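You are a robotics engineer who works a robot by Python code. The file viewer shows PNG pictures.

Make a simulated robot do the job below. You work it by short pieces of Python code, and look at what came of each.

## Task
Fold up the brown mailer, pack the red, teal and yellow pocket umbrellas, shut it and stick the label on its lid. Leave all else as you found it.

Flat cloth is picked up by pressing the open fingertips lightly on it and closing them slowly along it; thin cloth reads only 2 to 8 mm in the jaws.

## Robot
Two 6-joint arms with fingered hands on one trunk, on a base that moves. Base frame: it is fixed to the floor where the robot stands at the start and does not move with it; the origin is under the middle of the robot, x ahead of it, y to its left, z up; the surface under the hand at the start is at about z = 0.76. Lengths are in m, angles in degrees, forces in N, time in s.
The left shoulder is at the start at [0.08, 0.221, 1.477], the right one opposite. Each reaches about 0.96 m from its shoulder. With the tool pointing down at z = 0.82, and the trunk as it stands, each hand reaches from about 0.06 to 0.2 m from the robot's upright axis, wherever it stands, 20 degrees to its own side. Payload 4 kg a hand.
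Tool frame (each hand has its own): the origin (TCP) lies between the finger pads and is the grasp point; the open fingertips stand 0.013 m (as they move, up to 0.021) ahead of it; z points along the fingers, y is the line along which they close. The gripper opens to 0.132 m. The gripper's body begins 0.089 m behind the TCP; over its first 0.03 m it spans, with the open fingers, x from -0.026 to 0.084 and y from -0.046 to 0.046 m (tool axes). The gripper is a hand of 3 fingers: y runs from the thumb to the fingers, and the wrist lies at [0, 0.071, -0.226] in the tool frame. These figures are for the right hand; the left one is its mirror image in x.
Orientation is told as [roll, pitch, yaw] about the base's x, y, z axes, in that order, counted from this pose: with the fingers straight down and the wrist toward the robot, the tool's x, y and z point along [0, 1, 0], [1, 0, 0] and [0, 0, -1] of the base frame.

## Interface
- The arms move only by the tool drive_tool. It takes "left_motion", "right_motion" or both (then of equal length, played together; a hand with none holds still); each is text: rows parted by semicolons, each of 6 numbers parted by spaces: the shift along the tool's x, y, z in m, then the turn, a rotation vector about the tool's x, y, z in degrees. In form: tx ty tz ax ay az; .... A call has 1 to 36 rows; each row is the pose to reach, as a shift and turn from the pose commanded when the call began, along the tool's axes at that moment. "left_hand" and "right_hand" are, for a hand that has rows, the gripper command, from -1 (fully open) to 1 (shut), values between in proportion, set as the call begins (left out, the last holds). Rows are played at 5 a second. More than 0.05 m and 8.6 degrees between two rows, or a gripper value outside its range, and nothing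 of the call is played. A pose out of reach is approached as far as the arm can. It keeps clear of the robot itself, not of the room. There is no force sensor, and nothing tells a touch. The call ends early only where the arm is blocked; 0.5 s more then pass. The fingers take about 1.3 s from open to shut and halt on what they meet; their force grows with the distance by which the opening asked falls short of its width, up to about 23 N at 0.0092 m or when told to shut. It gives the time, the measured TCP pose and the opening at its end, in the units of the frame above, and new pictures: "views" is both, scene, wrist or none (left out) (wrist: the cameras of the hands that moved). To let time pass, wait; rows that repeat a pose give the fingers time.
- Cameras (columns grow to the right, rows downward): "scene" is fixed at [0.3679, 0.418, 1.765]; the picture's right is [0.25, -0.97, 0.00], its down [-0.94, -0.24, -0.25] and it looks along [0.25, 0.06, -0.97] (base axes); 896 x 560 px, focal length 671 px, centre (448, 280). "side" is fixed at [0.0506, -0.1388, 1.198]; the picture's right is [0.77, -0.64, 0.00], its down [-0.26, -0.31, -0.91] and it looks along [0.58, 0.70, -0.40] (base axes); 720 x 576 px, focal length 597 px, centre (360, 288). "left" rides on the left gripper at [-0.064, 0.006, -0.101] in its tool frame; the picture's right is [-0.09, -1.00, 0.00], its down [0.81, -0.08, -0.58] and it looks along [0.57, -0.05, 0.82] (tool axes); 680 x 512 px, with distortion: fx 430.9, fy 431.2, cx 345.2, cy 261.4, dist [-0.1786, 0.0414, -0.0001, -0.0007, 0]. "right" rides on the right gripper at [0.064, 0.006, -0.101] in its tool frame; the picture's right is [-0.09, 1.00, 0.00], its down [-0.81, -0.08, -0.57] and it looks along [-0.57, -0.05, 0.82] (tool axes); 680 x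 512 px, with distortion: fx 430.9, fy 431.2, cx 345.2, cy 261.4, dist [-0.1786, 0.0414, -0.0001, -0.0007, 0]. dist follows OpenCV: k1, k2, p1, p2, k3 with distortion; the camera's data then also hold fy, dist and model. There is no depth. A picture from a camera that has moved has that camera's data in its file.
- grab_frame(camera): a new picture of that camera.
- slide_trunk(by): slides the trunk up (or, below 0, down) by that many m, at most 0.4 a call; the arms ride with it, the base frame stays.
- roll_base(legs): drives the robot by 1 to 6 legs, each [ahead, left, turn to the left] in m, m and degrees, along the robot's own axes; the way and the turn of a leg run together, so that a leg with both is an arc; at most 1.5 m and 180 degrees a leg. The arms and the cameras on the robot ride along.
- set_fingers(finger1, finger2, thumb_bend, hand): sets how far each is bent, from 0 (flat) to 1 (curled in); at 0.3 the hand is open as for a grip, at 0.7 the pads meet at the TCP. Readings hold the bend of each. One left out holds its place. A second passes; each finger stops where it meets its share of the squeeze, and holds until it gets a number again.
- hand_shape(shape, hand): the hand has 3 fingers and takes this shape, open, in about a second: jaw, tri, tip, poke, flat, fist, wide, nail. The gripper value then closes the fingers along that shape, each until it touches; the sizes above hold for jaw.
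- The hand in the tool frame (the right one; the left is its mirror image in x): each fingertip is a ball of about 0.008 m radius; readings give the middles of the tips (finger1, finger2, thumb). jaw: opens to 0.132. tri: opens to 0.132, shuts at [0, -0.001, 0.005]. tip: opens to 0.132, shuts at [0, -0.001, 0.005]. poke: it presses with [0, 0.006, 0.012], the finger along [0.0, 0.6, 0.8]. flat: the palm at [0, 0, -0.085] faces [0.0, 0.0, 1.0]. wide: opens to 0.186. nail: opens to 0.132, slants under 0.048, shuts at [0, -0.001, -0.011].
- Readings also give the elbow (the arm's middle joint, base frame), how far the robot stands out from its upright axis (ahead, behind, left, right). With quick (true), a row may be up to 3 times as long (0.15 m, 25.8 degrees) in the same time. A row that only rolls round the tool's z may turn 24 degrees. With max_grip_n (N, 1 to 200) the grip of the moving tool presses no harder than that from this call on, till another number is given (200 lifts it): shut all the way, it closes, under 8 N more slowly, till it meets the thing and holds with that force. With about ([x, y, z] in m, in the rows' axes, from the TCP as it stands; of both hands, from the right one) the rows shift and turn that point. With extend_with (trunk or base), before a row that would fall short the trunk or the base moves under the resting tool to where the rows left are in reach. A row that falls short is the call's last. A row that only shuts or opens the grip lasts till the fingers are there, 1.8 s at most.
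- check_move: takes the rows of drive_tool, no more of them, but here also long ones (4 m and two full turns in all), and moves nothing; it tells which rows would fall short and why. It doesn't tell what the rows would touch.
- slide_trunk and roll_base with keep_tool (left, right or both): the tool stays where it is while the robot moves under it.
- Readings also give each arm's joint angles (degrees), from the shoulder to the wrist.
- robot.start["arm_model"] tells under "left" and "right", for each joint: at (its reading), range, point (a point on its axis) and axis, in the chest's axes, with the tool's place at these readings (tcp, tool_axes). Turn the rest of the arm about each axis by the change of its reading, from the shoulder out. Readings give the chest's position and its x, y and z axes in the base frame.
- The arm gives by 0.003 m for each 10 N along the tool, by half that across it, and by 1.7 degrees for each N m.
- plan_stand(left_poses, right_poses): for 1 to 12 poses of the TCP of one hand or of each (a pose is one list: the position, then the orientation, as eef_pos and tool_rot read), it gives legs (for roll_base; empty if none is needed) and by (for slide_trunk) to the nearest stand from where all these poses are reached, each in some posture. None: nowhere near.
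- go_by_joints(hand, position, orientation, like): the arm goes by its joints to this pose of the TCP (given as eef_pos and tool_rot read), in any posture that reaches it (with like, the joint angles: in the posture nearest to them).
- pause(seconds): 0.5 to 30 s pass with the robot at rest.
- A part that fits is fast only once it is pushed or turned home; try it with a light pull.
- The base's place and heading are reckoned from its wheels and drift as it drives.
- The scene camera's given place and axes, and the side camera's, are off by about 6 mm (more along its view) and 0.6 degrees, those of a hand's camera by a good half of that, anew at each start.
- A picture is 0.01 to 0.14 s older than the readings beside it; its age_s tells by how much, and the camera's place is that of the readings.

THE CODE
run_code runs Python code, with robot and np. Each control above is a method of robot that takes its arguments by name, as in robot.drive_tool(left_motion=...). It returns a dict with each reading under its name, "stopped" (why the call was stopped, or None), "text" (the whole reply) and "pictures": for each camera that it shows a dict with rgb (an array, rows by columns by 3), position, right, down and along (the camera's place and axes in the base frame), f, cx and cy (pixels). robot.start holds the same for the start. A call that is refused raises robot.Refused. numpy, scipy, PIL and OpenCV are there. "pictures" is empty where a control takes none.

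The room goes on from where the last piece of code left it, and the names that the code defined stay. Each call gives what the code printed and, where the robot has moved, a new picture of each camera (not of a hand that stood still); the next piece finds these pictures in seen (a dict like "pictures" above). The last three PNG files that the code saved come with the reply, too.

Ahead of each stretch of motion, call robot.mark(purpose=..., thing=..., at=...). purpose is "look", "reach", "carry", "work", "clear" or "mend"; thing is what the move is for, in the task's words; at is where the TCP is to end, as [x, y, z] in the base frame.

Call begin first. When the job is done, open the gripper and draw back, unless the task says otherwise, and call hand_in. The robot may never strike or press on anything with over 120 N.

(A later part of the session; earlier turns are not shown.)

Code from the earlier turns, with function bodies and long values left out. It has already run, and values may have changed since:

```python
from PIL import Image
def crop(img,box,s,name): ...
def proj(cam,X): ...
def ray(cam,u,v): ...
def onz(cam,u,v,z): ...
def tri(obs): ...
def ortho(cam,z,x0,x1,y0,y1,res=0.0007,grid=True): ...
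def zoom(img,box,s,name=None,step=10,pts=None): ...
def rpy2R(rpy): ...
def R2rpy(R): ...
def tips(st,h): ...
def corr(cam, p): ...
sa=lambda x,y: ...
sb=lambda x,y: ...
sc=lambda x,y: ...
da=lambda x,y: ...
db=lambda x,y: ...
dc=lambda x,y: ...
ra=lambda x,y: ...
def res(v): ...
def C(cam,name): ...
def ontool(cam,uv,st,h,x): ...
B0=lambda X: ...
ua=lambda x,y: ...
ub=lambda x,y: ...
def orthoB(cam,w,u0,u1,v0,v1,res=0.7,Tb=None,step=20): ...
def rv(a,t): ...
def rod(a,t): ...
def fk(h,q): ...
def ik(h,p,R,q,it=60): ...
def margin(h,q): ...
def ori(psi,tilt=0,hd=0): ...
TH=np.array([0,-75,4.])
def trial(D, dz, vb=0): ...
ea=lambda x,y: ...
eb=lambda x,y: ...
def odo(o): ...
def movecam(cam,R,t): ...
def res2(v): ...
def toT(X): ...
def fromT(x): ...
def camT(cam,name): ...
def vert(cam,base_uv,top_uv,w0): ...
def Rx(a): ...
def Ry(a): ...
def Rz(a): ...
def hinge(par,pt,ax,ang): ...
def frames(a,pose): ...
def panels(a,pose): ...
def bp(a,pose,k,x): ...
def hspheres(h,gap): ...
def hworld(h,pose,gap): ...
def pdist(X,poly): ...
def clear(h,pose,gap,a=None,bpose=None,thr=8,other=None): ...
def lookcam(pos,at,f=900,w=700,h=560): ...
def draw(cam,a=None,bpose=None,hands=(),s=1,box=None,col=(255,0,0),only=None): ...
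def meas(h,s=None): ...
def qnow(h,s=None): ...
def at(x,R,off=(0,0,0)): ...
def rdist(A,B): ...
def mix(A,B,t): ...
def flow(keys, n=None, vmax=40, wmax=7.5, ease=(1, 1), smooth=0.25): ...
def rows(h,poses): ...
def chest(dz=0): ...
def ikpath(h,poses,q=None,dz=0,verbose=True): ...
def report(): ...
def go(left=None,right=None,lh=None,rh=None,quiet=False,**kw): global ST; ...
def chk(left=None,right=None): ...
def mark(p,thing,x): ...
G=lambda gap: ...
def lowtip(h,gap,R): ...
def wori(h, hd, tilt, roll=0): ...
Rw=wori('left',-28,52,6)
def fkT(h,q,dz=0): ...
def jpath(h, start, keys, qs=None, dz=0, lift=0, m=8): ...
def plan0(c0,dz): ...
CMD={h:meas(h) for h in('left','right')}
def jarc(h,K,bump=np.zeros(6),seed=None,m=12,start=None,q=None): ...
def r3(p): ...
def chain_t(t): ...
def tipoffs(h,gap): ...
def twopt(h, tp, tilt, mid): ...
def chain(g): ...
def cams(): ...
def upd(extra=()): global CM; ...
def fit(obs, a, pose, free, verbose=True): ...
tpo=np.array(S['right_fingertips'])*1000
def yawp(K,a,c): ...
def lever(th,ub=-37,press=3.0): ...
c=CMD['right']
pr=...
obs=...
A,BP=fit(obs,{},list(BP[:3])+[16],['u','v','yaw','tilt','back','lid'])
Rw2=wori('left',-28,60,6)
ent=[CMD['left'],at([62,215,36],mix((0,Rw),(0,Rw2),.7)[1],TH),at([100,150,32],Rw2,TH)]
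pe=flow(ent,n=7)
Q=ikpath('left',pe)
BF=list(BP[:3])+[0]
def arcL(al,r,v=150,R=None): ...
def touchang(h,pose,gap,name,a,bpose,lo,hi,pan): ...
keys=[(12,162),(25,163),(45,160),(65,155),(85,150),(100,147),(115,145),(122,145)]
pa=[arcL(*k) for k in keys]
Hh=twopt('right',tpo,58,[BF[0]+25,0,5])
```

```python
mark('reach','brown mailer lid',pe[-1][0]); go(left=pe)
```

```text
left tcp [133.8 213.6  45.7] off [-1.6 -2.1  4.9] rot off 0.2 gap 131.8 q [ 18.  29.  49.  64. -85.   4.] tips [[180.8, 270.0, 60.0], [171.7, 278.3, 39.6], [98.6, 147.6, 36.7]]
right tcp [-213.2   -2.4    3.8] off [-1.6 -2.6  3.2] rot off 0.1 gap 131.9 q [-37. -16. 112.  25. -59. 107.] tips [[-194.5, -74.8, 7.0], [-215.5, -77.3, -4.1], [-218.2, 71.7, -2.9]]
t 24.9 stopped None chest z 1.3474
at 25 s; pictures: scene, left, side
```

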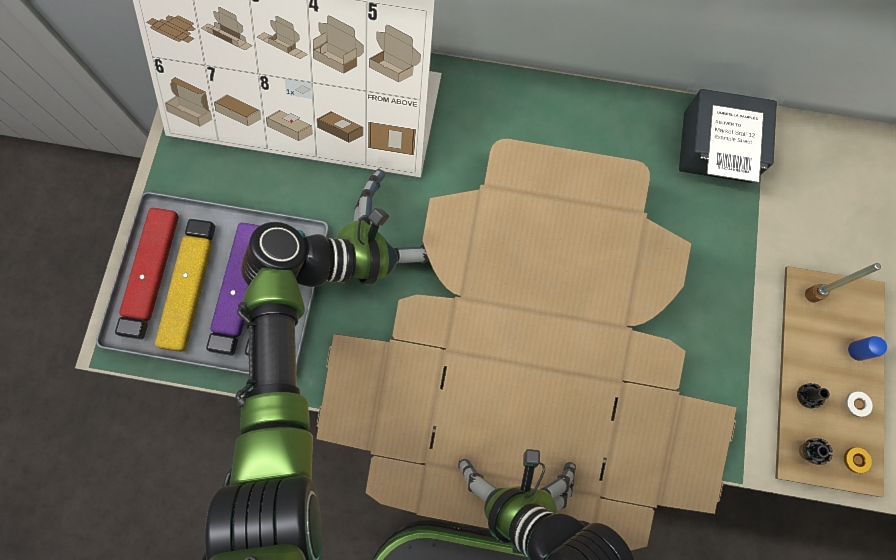

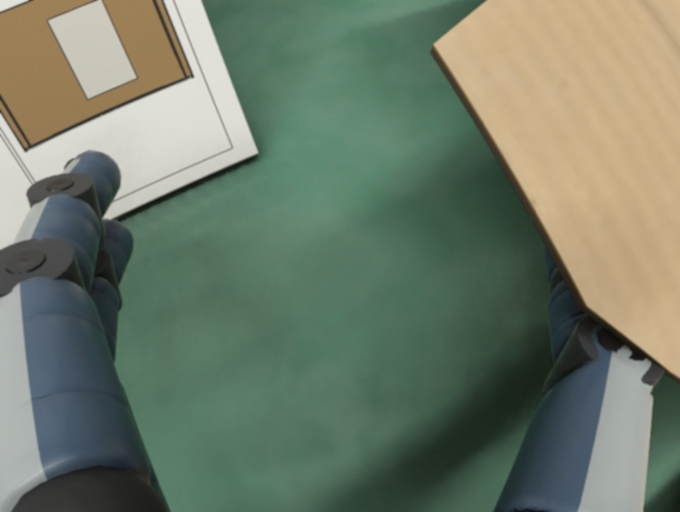

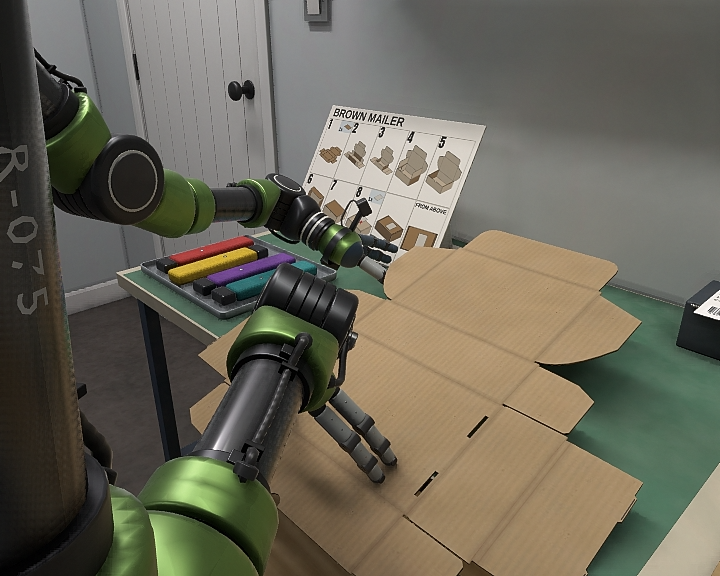

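```python
c=CMD['right']
keys=[c,twopt('right',tpo,28,[-214,0,22]),twopt('right',tpo,56,[-125,0,50]),twopt('right',tpo,58,[-121,0,26])]
pr=flow(keys,n=9,smooth=0.1,ease=(1,0))+[twopt('right',tpo,58,[-119,0,18]),twopt('right',tpo,58,[-117.5,0,10]),twopt('right',tpo,58,[-117,0,4])]
ikpath('right',pr); print([clear('right',p,132,A,BP,thr=4) for p in pr[:9]])
mark('work','brown mailer',pr[-1][0]); go(right=pr)
```

```text
right 12 rows; end q [-38. -15.  98.  21. -22.  85.] margins [ 68.  49.  32. 140.  56.  64.] min|q6| 22 step 7 err 0.0001 elbow [-573. -273.  213.]
['', '', '', '', '', '', '', '', 'base/thtip:-3 base/f2tip:-3 base/th:0 base/f2:1']
left tcp [132.9 214.   44.1] off [-2.6 -1.6  3.3] rot off 0.3 gap 131.8 q [ 18.  29.  48.  64. -85.   4.] tips [[179.7, 270.5, 58.7], [170.6, 278.8, 38.3], [97.8, 148.0, 34.9]]
right tcp [-118.4   -2.9   16.1] off [-1.  -3.2  4.3] rot off 0.9 gap 131.7 q [-38. -16.  99.  23. -21.  83.] tips [[-104.6, -75.5, 28.6], [-117.7, -78.0, 7.8], [-118.9, 71.2, 8.7]]
t 27.7 stopped None chest z 1.3475
at 28 s; pictures: scene, right, side
```

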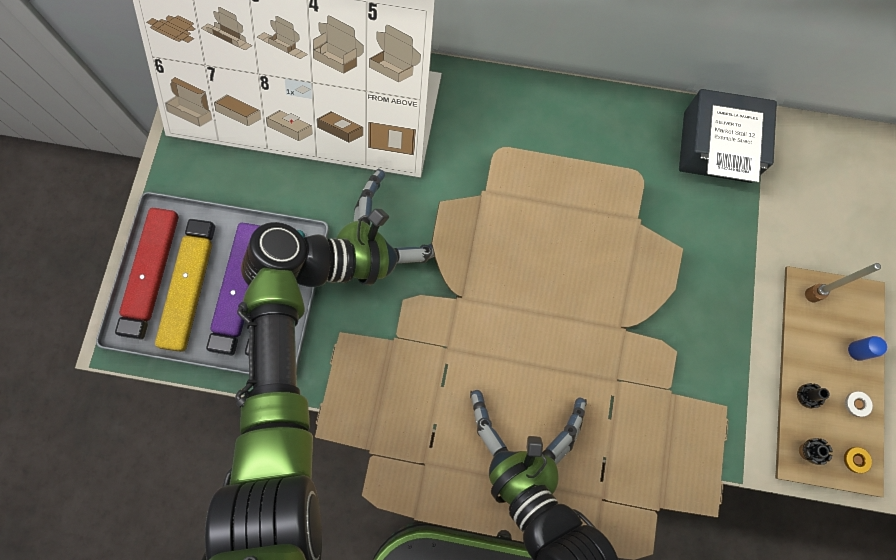

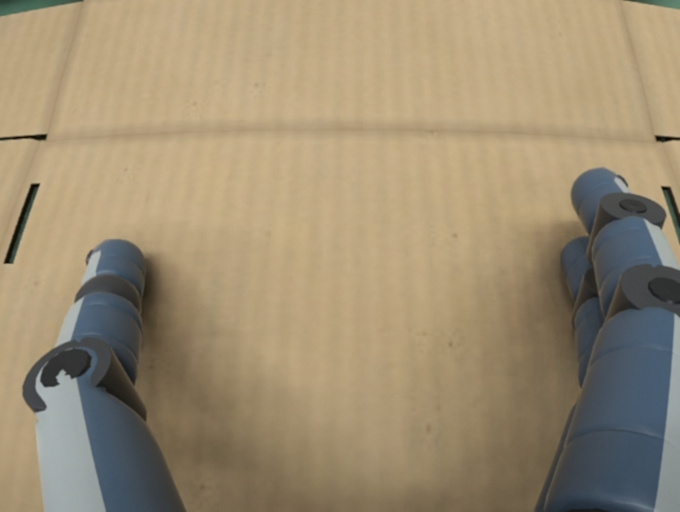

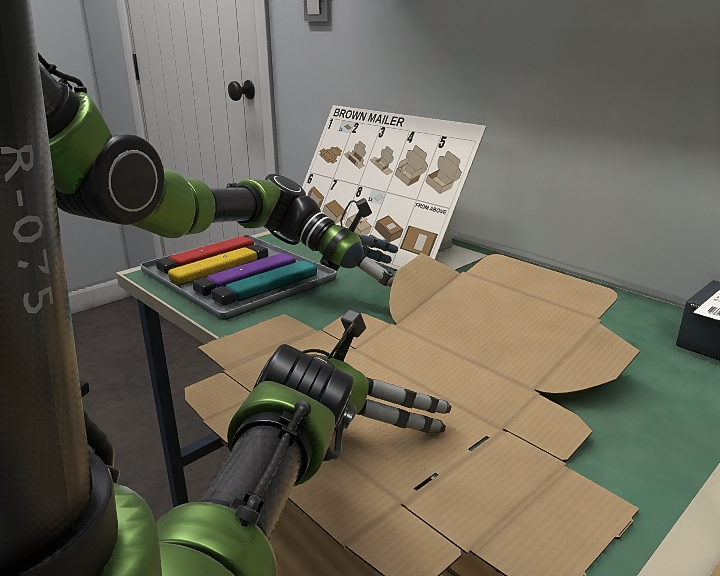

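```python
upd(['left'])
obs=[('scene','base',(45,125),(444.5,375.5)),('scene','base',(-45,125),(433.2,436)),('scene','base',(45,-125),(611,407.3)),('scene','base',(-45,-125),(603.3,469.5)),
('scene','lid',(329,-120.5),(640.5,219)),('scene','wL',(298.5,189.7),(440.5,202)),('scene','wR',(298.5,-189.7),(682,249)),('side','wR',(298.5,-189.7),(639.5,349)),('side','wR',(236,-189.7),(616,375.5)),('side','lid',(329,-120.5),(601,319.5)),
('side','eBR',(145,-208),(591.5,428)),('side','base',(45,-125),(479.5,443)),('side','base',(-45,-125),(427,481.5)),('side','wL',(298.5,189.7),(423,254)),('left','wL',(298.5,189.7),(0,0))][:-1]
A,BP=fit(obs,{},list(BP[:3])+[0],['u','v','yaw','back','lid','wL'])
Image.fromarray(draw(CM['side'],A,BP,s=2.5,box=(170,200,700,576))).save('a.png')
Image.fromarray(draw(CM['left'],A,BP,[('left',meas('left'),132)],s=2)).save('b.png')
```

```text
{'u': np.float64(-141.6), 'v': np.float64(-1.1), 'yaw': np.float64(-0.9), 'back': np.float64(16.4), 'lid': np.float64(-4.0), 'wL': np.float64(31.2)} res [0.1 0.6 0.2 0.2 0.2 3.  1.9 1.3 1.3 0.7 0.8 0.8 0.6 2.7]
at 28 s; pictures: a.png, b.png
```

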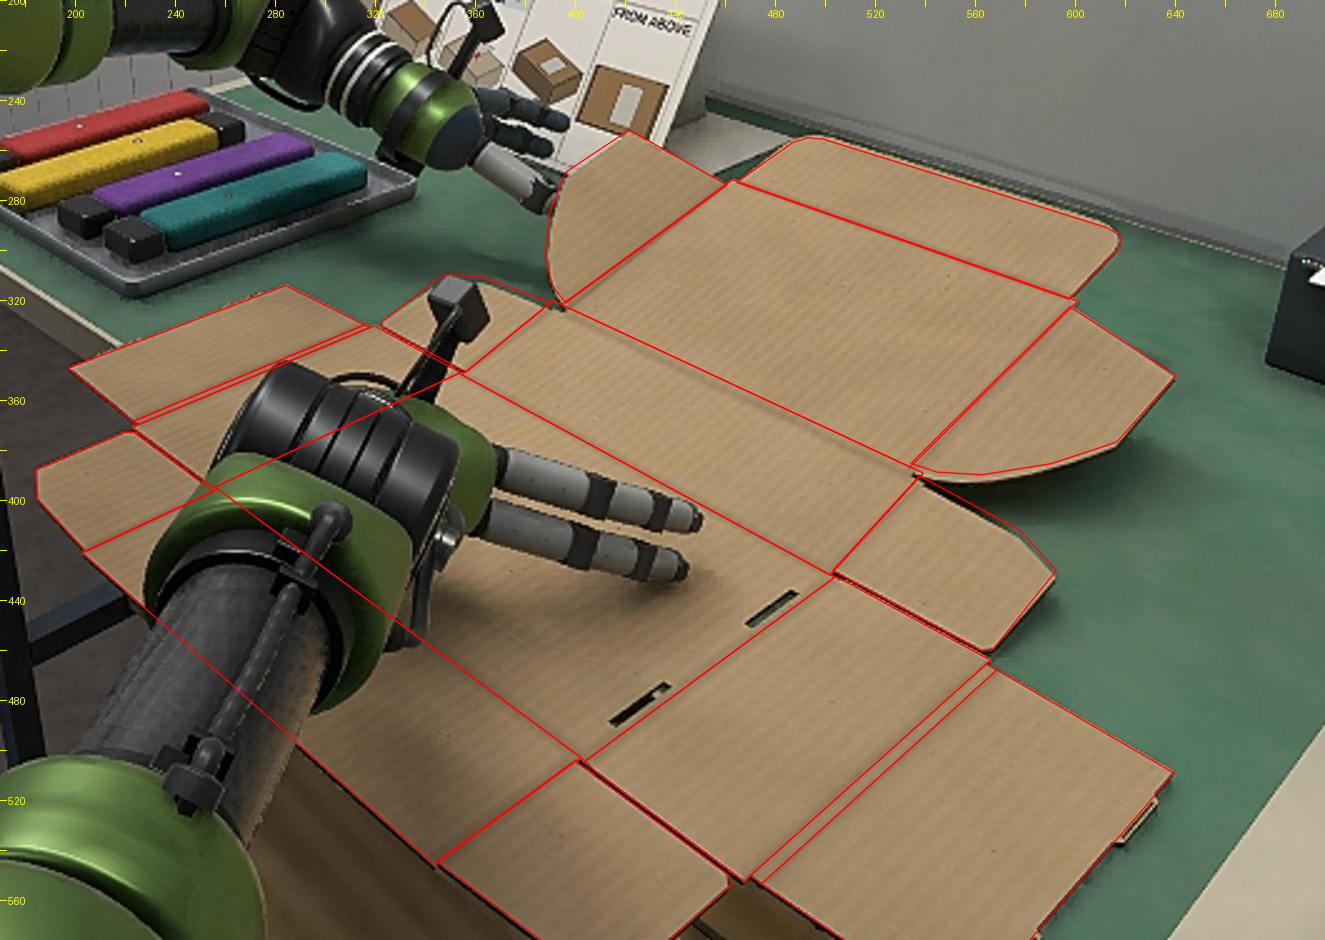

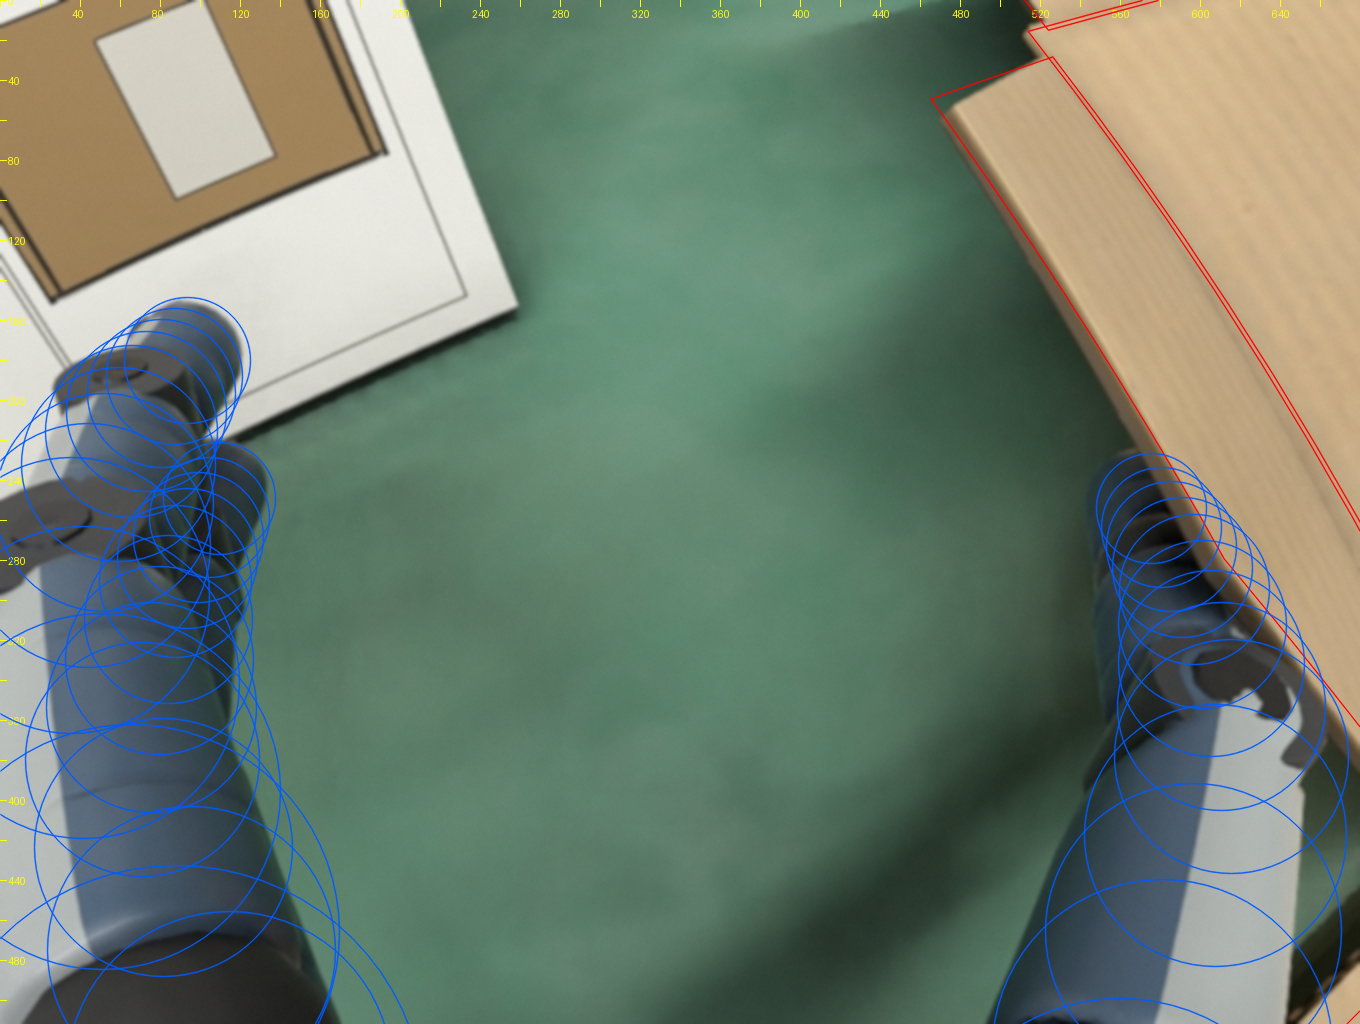

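```python
BF=list(BP[:3])+[0]
keys=[(25,160,144,68),(40,158,141,77),(60,155,140,76),(80,152,140,68),(97,150,140,60),(112,150,140,54)]
pa=flow([CMD['left']]+[arcL(a,r,v,wori('left',-28,t,6)) for a,r,v,t in keys],vmax=26,smooth=0.1); ikpath('left',pa); chk(left=pa)
for (a,r,v,t) in keys: print(a,clear('left',arcL(a,r,v,wori('left',-28,t,6)),132,{'back':a,'wL':33},BF,thr=8,other=(CMD['right'],132)))
```

```text
left 13 rows; end q [  26.   -3.  112.   63. -108.   33.] margins [ 81.  63.  35.  88.   7. 139.] min|q6| 85 step 7 err 0.0001 elbow [-506.  211.  210.]
every row is in reach
left fingertips at the last pose, as now bent (base frame): [[0.54, 0.584, 0.923], [0.528, 0.592, 0.904], [0.465, 0.456, 0.901]]
25 wL/th:-6 wL/thtip:6
40 wL/th:-8 wL/thtip:4
60 wL/th:-12 wL/thtip:3
80 wL/th:-12 wL/thtip:2
97 wL/th:-9 wL/thtip:2
112 wL/th:-1 wL/thtip:2
at 28 s; pictures: scene, side
```

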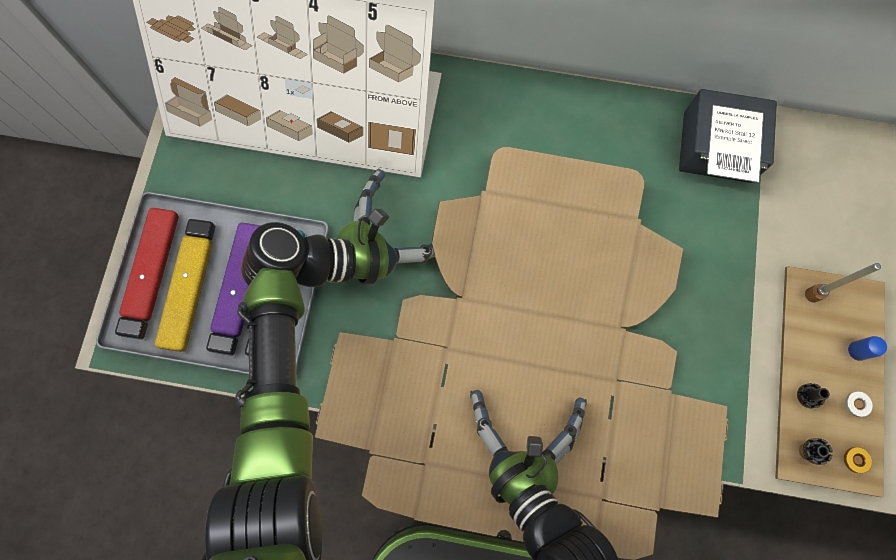

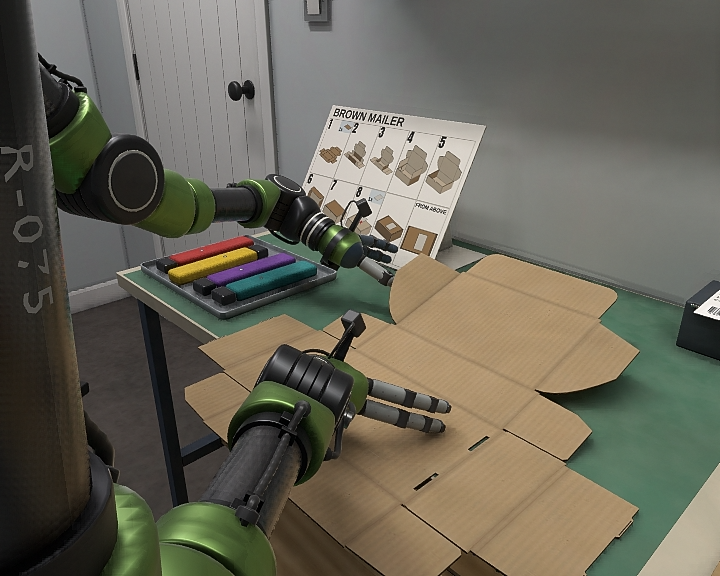

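```python
keys=[(25,160,142,66),(40,158,138,72),(60,155,136,70),(80,152,136,62),(97,150,136,56),(112,150,136,52)]
pa=flow([CMD['left']]+[arcL(a,r,v,wori('left',-30,t,6)) for a,r,v,t in keys],vmax=26,smooth=0.1); ikpath('left',pa)
mark('work','brown mailer back wall',pa[-1][0]); go(left=pa)
```

```text
left 13 rows; end q [  24.   -2.  112.   63. -110.   35.] margins [ 83.  64.  35.  92.   5. 137.] min|q6| 85 step 8 err 0.0001 elbow [-496.  214.  210.]
left tcp [-75.3 202.9 151.3] off [-1.2  3.1  3.6] rot off 0.4 gap 131.8 q [  24.   -2.  113.   63. -111.   35.] tips [[-24.9, 256.8, 163.8], [-36.0, 266.8, 145.2], [-115.0, 138.8, 142.9]]
right tcp [-118.2   -3.3   15.7] off [-0.9 -3.6  3.9] rot off 0.9 gap 130.9 q [-37. -16.  99.  23. -21.  83.] tips [[-104.4, -75.9, 28.3], [-117.5, -78.4, 7.5], [-119.5, 73.7, 9.0]]
t 30.9 stopped None chest z 1.3489
at 31 s; pictures: scene, left, side
```

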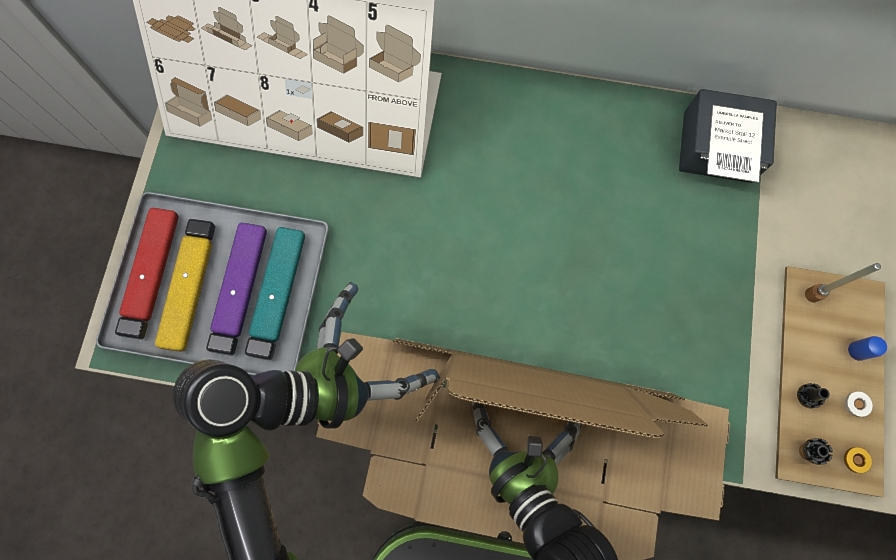

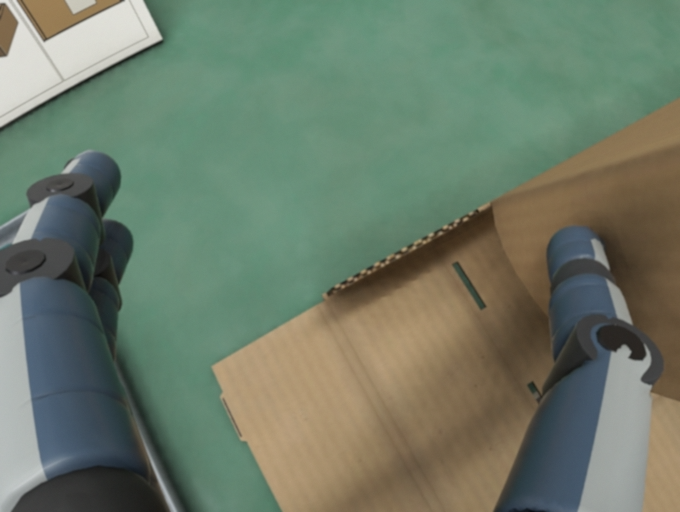

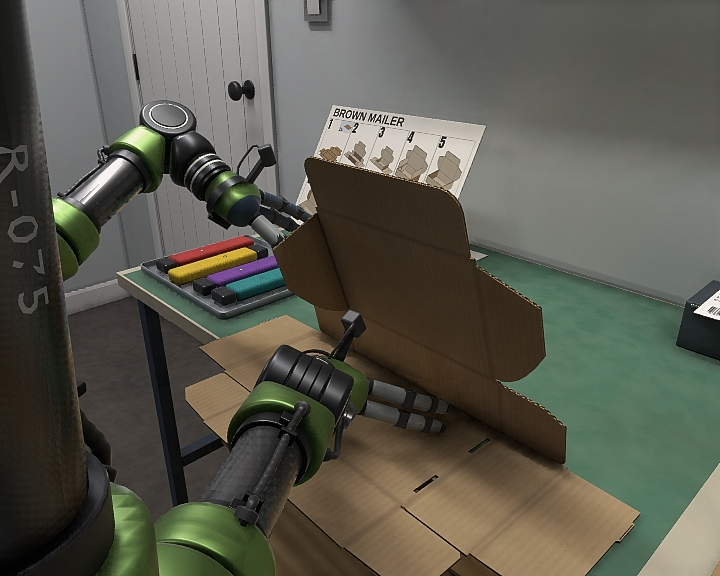

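```python
upd(['right'])
obs=[('scene','base',(-45,125),(433.4,436.5)),('scene','base',(-45,-125),(604.5,471.5)),('scene','iR',(79,-293),(728,408)),('scene','iL',(-79,293),(316.5,436.5)),
('scene','wR',(298.5,-189.7),(708,424.5)),('side','wR',(298.5,-189.7),(542,306)),('side','wR',(236,-189.7),(546,356)),('side','lid',(329,-120.5),(477,261)),
('side','eBR',(145,-208),(566,427)),('side','base',(45,-125),(480,445)),('side','base',(-45,-125),(426.5,484)),('side','wL',(298.5,189.7),(275,249)),('scene','wL',(298.5,189.7),(416.5,420)),('left','eBL',(145,208),(324,298)),('left','iL',(79,293),(211.5,367))]
A,BP=fit(obs,{'back':105,'wL':50},list(BP[:3])+[0],['u','v','yaw','back','lid','wL'])
Image.fromarray(draw(CM['side'],A,BP,s=2.5,box=(170,140,700,576))).save('a.png')
Image.fromarray(draw(CM['left'],A,BP,s=2)).save('b.png')
Image.fromarray(draw(CM['scene'],A,BP,s=3,box=(300,300,750,560))).save('c.png')
```

```text
{'u': np.float64(-142.0), 'v': np.float64(-2.1), 'yaw': np.float64(-1.2), 'back': np.float64(103.9), 'lid': np.float64(4.0), 'wL': np.float64(69.3)} res [0.2 1.1 0.5 1.2 1.2 0.5 0.8 3.6 1.3 0.7 1.2 3.6 1.9 7.5 4. ]
at 31 s; pictures: a.png, b.png, c.png
```

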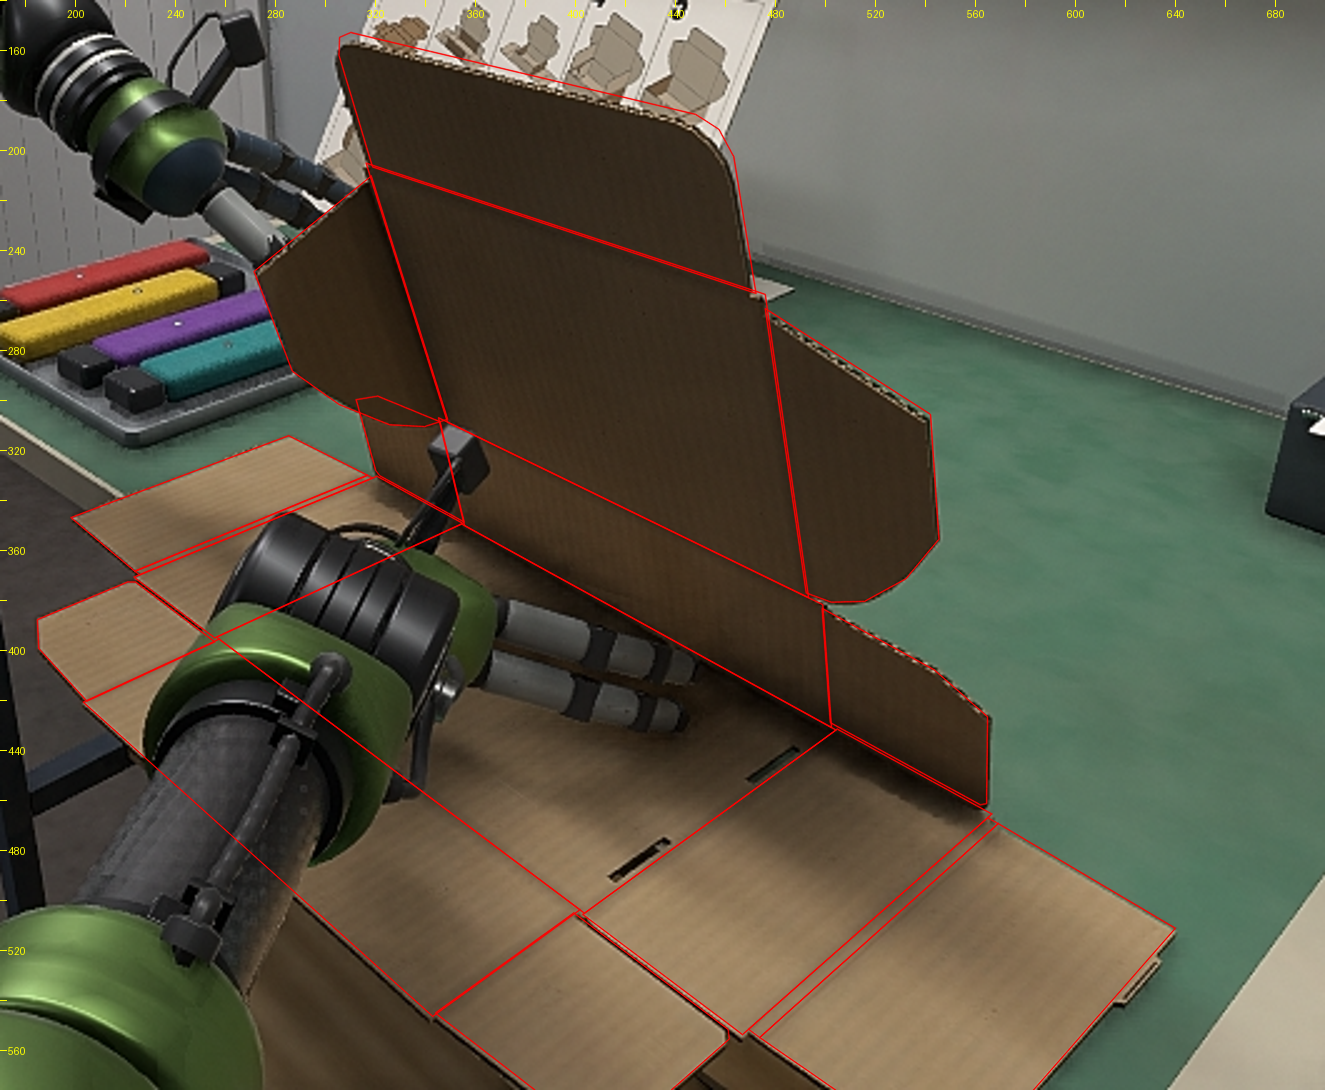

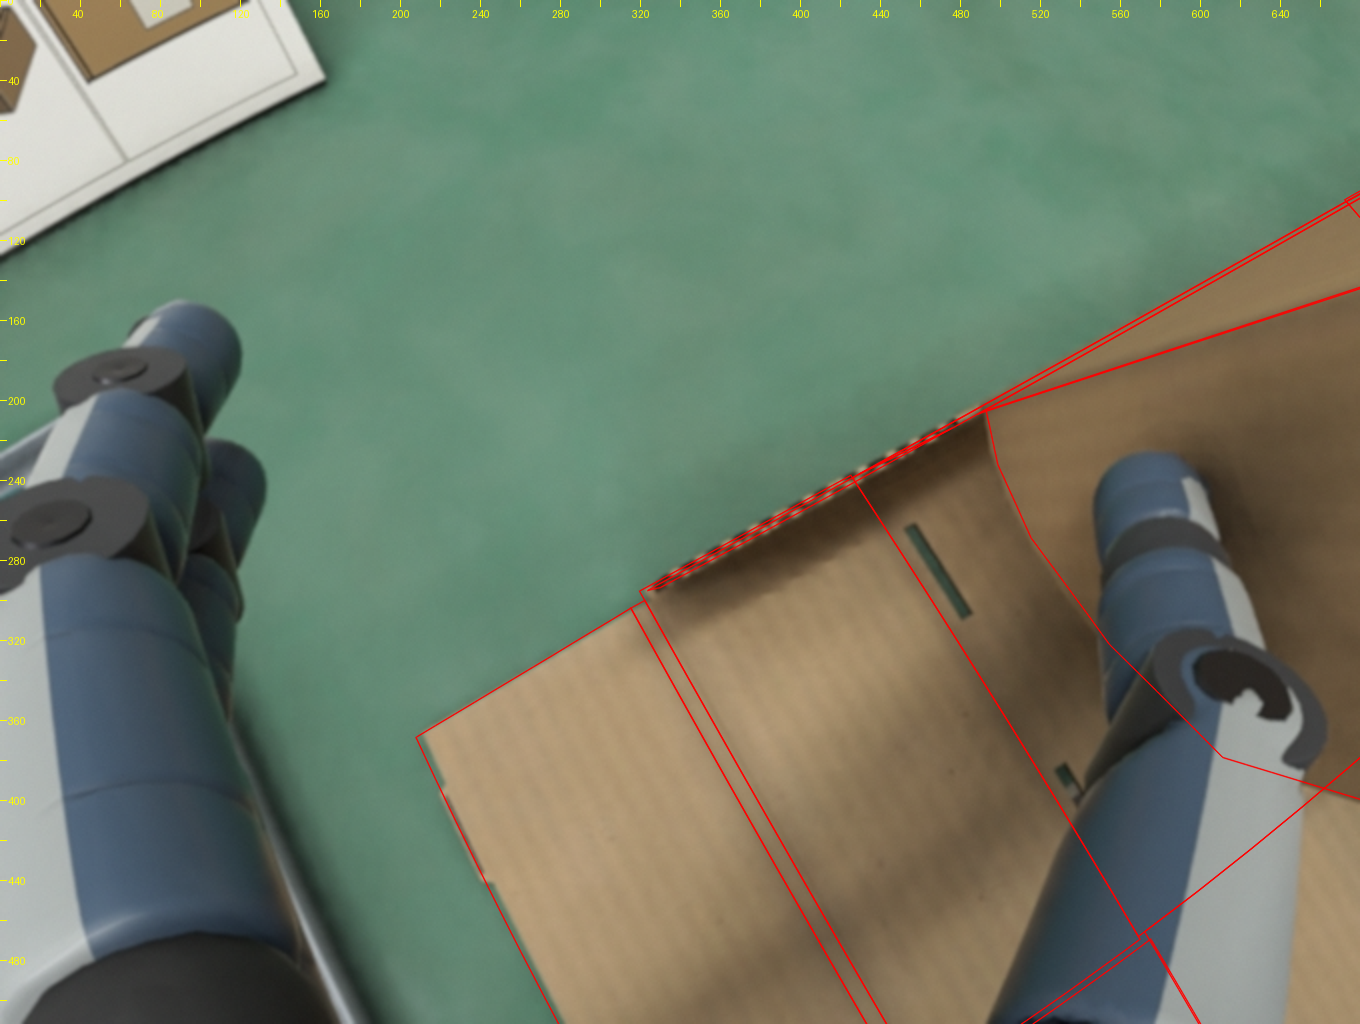

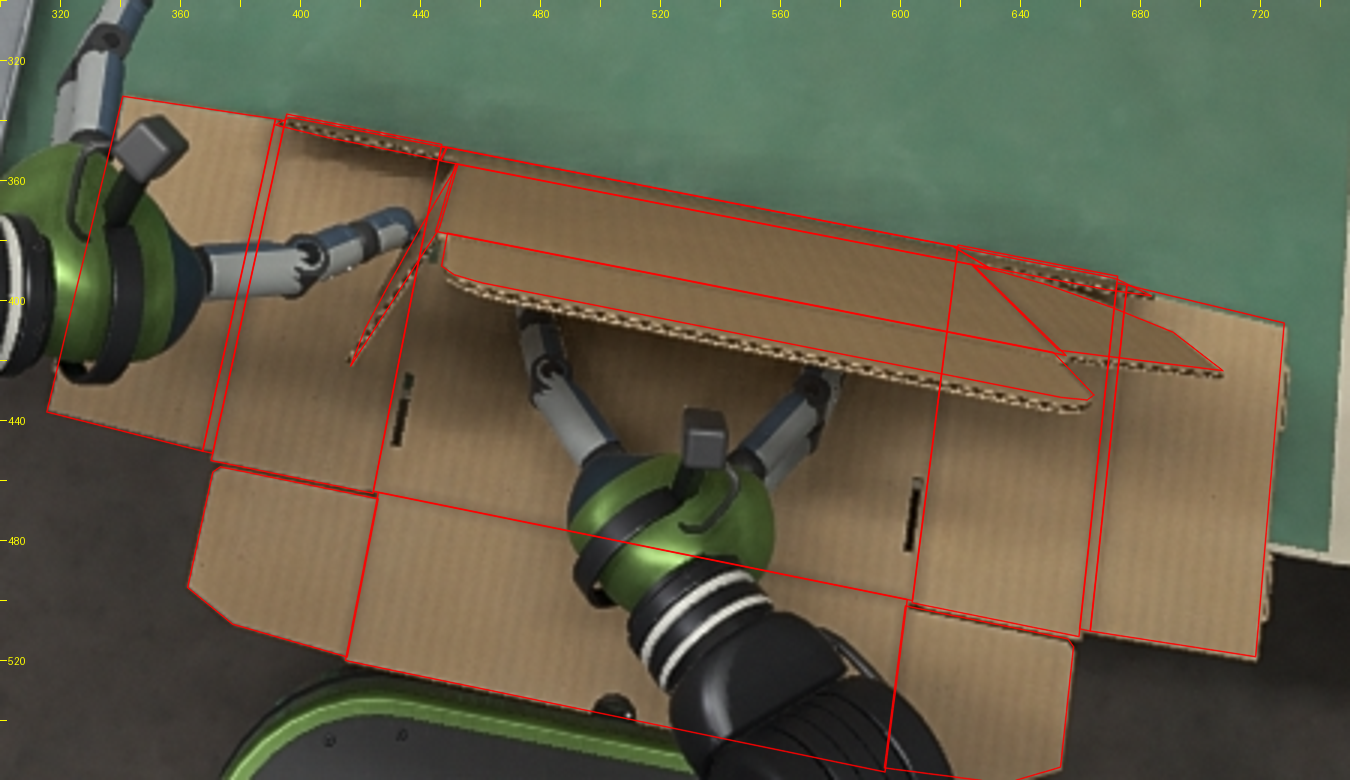

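```python
c=CMD['left']
pl=flow([c,(c[0]+[30,22,4],c[1]),(c[0]+[42,62,0],wori('left',-22,52,6))],n=6); ikpath('left',pl)
mark('clear','brown mailer back wall',pl[-1][0]); go(left=pl)
```

```text
left 6 rows; end q [  29.    4.  105.   62. -107.   35.] margins [ 78.  65.  37. 101.   4. 137.] min|q6| 107 step 2 err 0.0001 elbow [-463.  235.  217.]
left tcp [-33.8 261.7 149.6] off [-1.7 -0.   1.9] rot off 0.3 gap 131.8 q [  28.    4.  106.   62. -107.   36.] tips [[8.5, 322.2, 162.0], [-4.0, 330.5, 143.5], [-64.1, 192.7, 141.2]]
right tcp [-118.2   -3.1   15.8] off [-0.9 -3.4  4. ] rot off 0.9 gap 130.9 q [-38. -16.  99.  23. -21.  84.] tips [[-104.4, -75.7, 28.4], [-117.5, -78.2, 7.6], [-119.5, 73.9, 9.1]]
t 32.6 stopped None chest z 1.3489
at 33 s; pictures: scene, left, side
```

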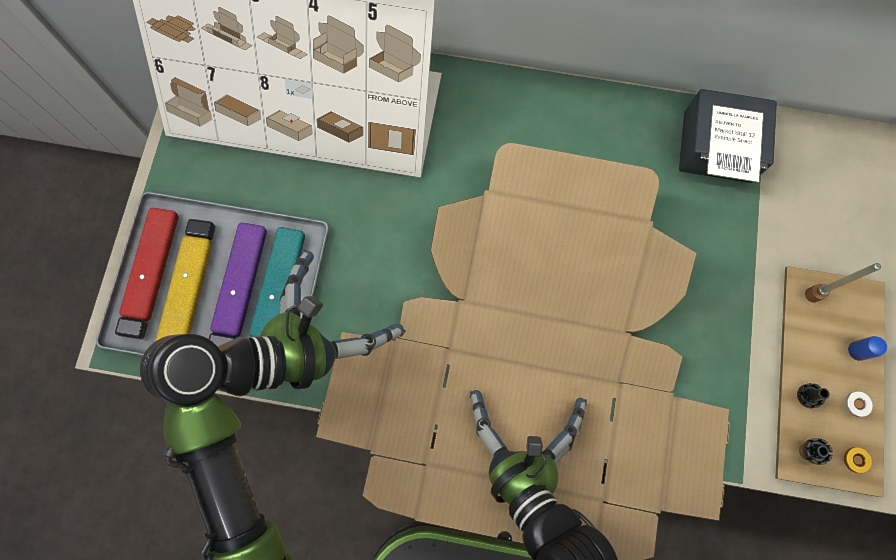

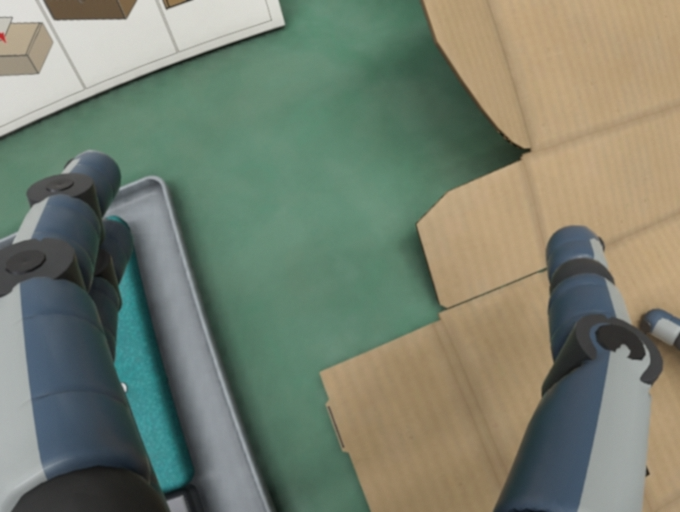

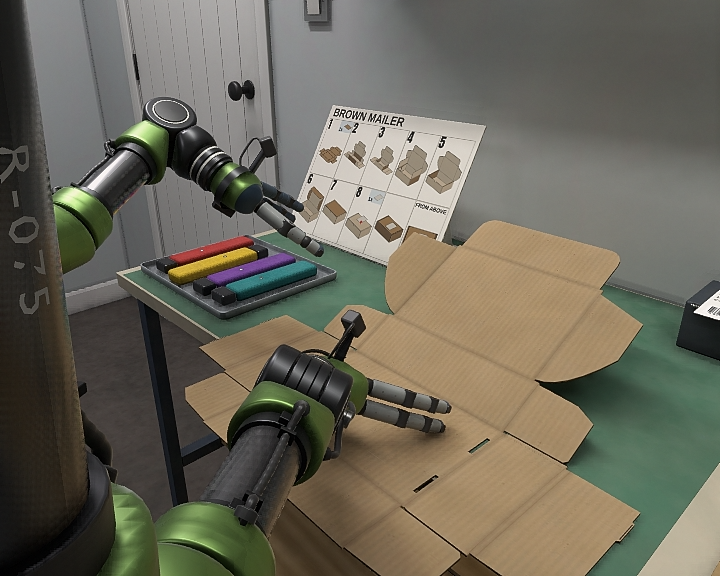

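```python
upd(['right'])
obs=[('scene','base',(-45,125),(434,436.5)),('scene','base',(-45,-125),(604.5,471.5)),('scene','base',(45,125),(446,376)),('scene','base',(45,-125),(613.3,409.3)),('scene','iR',(79,-293),(729,408.5)),
('scene','wR',(298.5,-189.7),(696,253.5)),('side','wR',(298.5,-189.7),(643.5,326)),('side','wR',(236,-189.7),(620,360)),('side','lid',(329,-120.5),(603,294)),
('side','eBR',(145,-208),(594,423.5)),('side','base',(45,-125),(480,445)),('side','wL',(298.5,189.7),(416,232.5)),('scene','wL',(298.5,189.7),(437,208)),('left','eBL',(145,208),(417,224))]
A,BP=fit(obs,{'back':25,'wL':30},list(BP[:3])+[0],['u','v','yaw','back','lid','wL','wR'])
Image.fromarray(draw(CM['side'],A,BP,s=2.5,box=(170,140,700,576))).save('a.png')
Image.fromarray(draw(CM['left'],A,BP,s=2)).save('b.png')
```

```text
{'u': np.float64(-143.4), 'v': np.float64(-3.6), 'yaw': np.float64(-1.3), 'back': np.float64(27.4), 'lid': np.float64(-1.9), 'wL': np.float64(31.5), 'wR': np.float64(1.6)} res [1.  0.4 0.6 0.4 0.4 2.2 0.7 1.7 0.8 1.2 1.  1.2 3.1 0.5]
at 33 s; pictures: a.png, b.png
```

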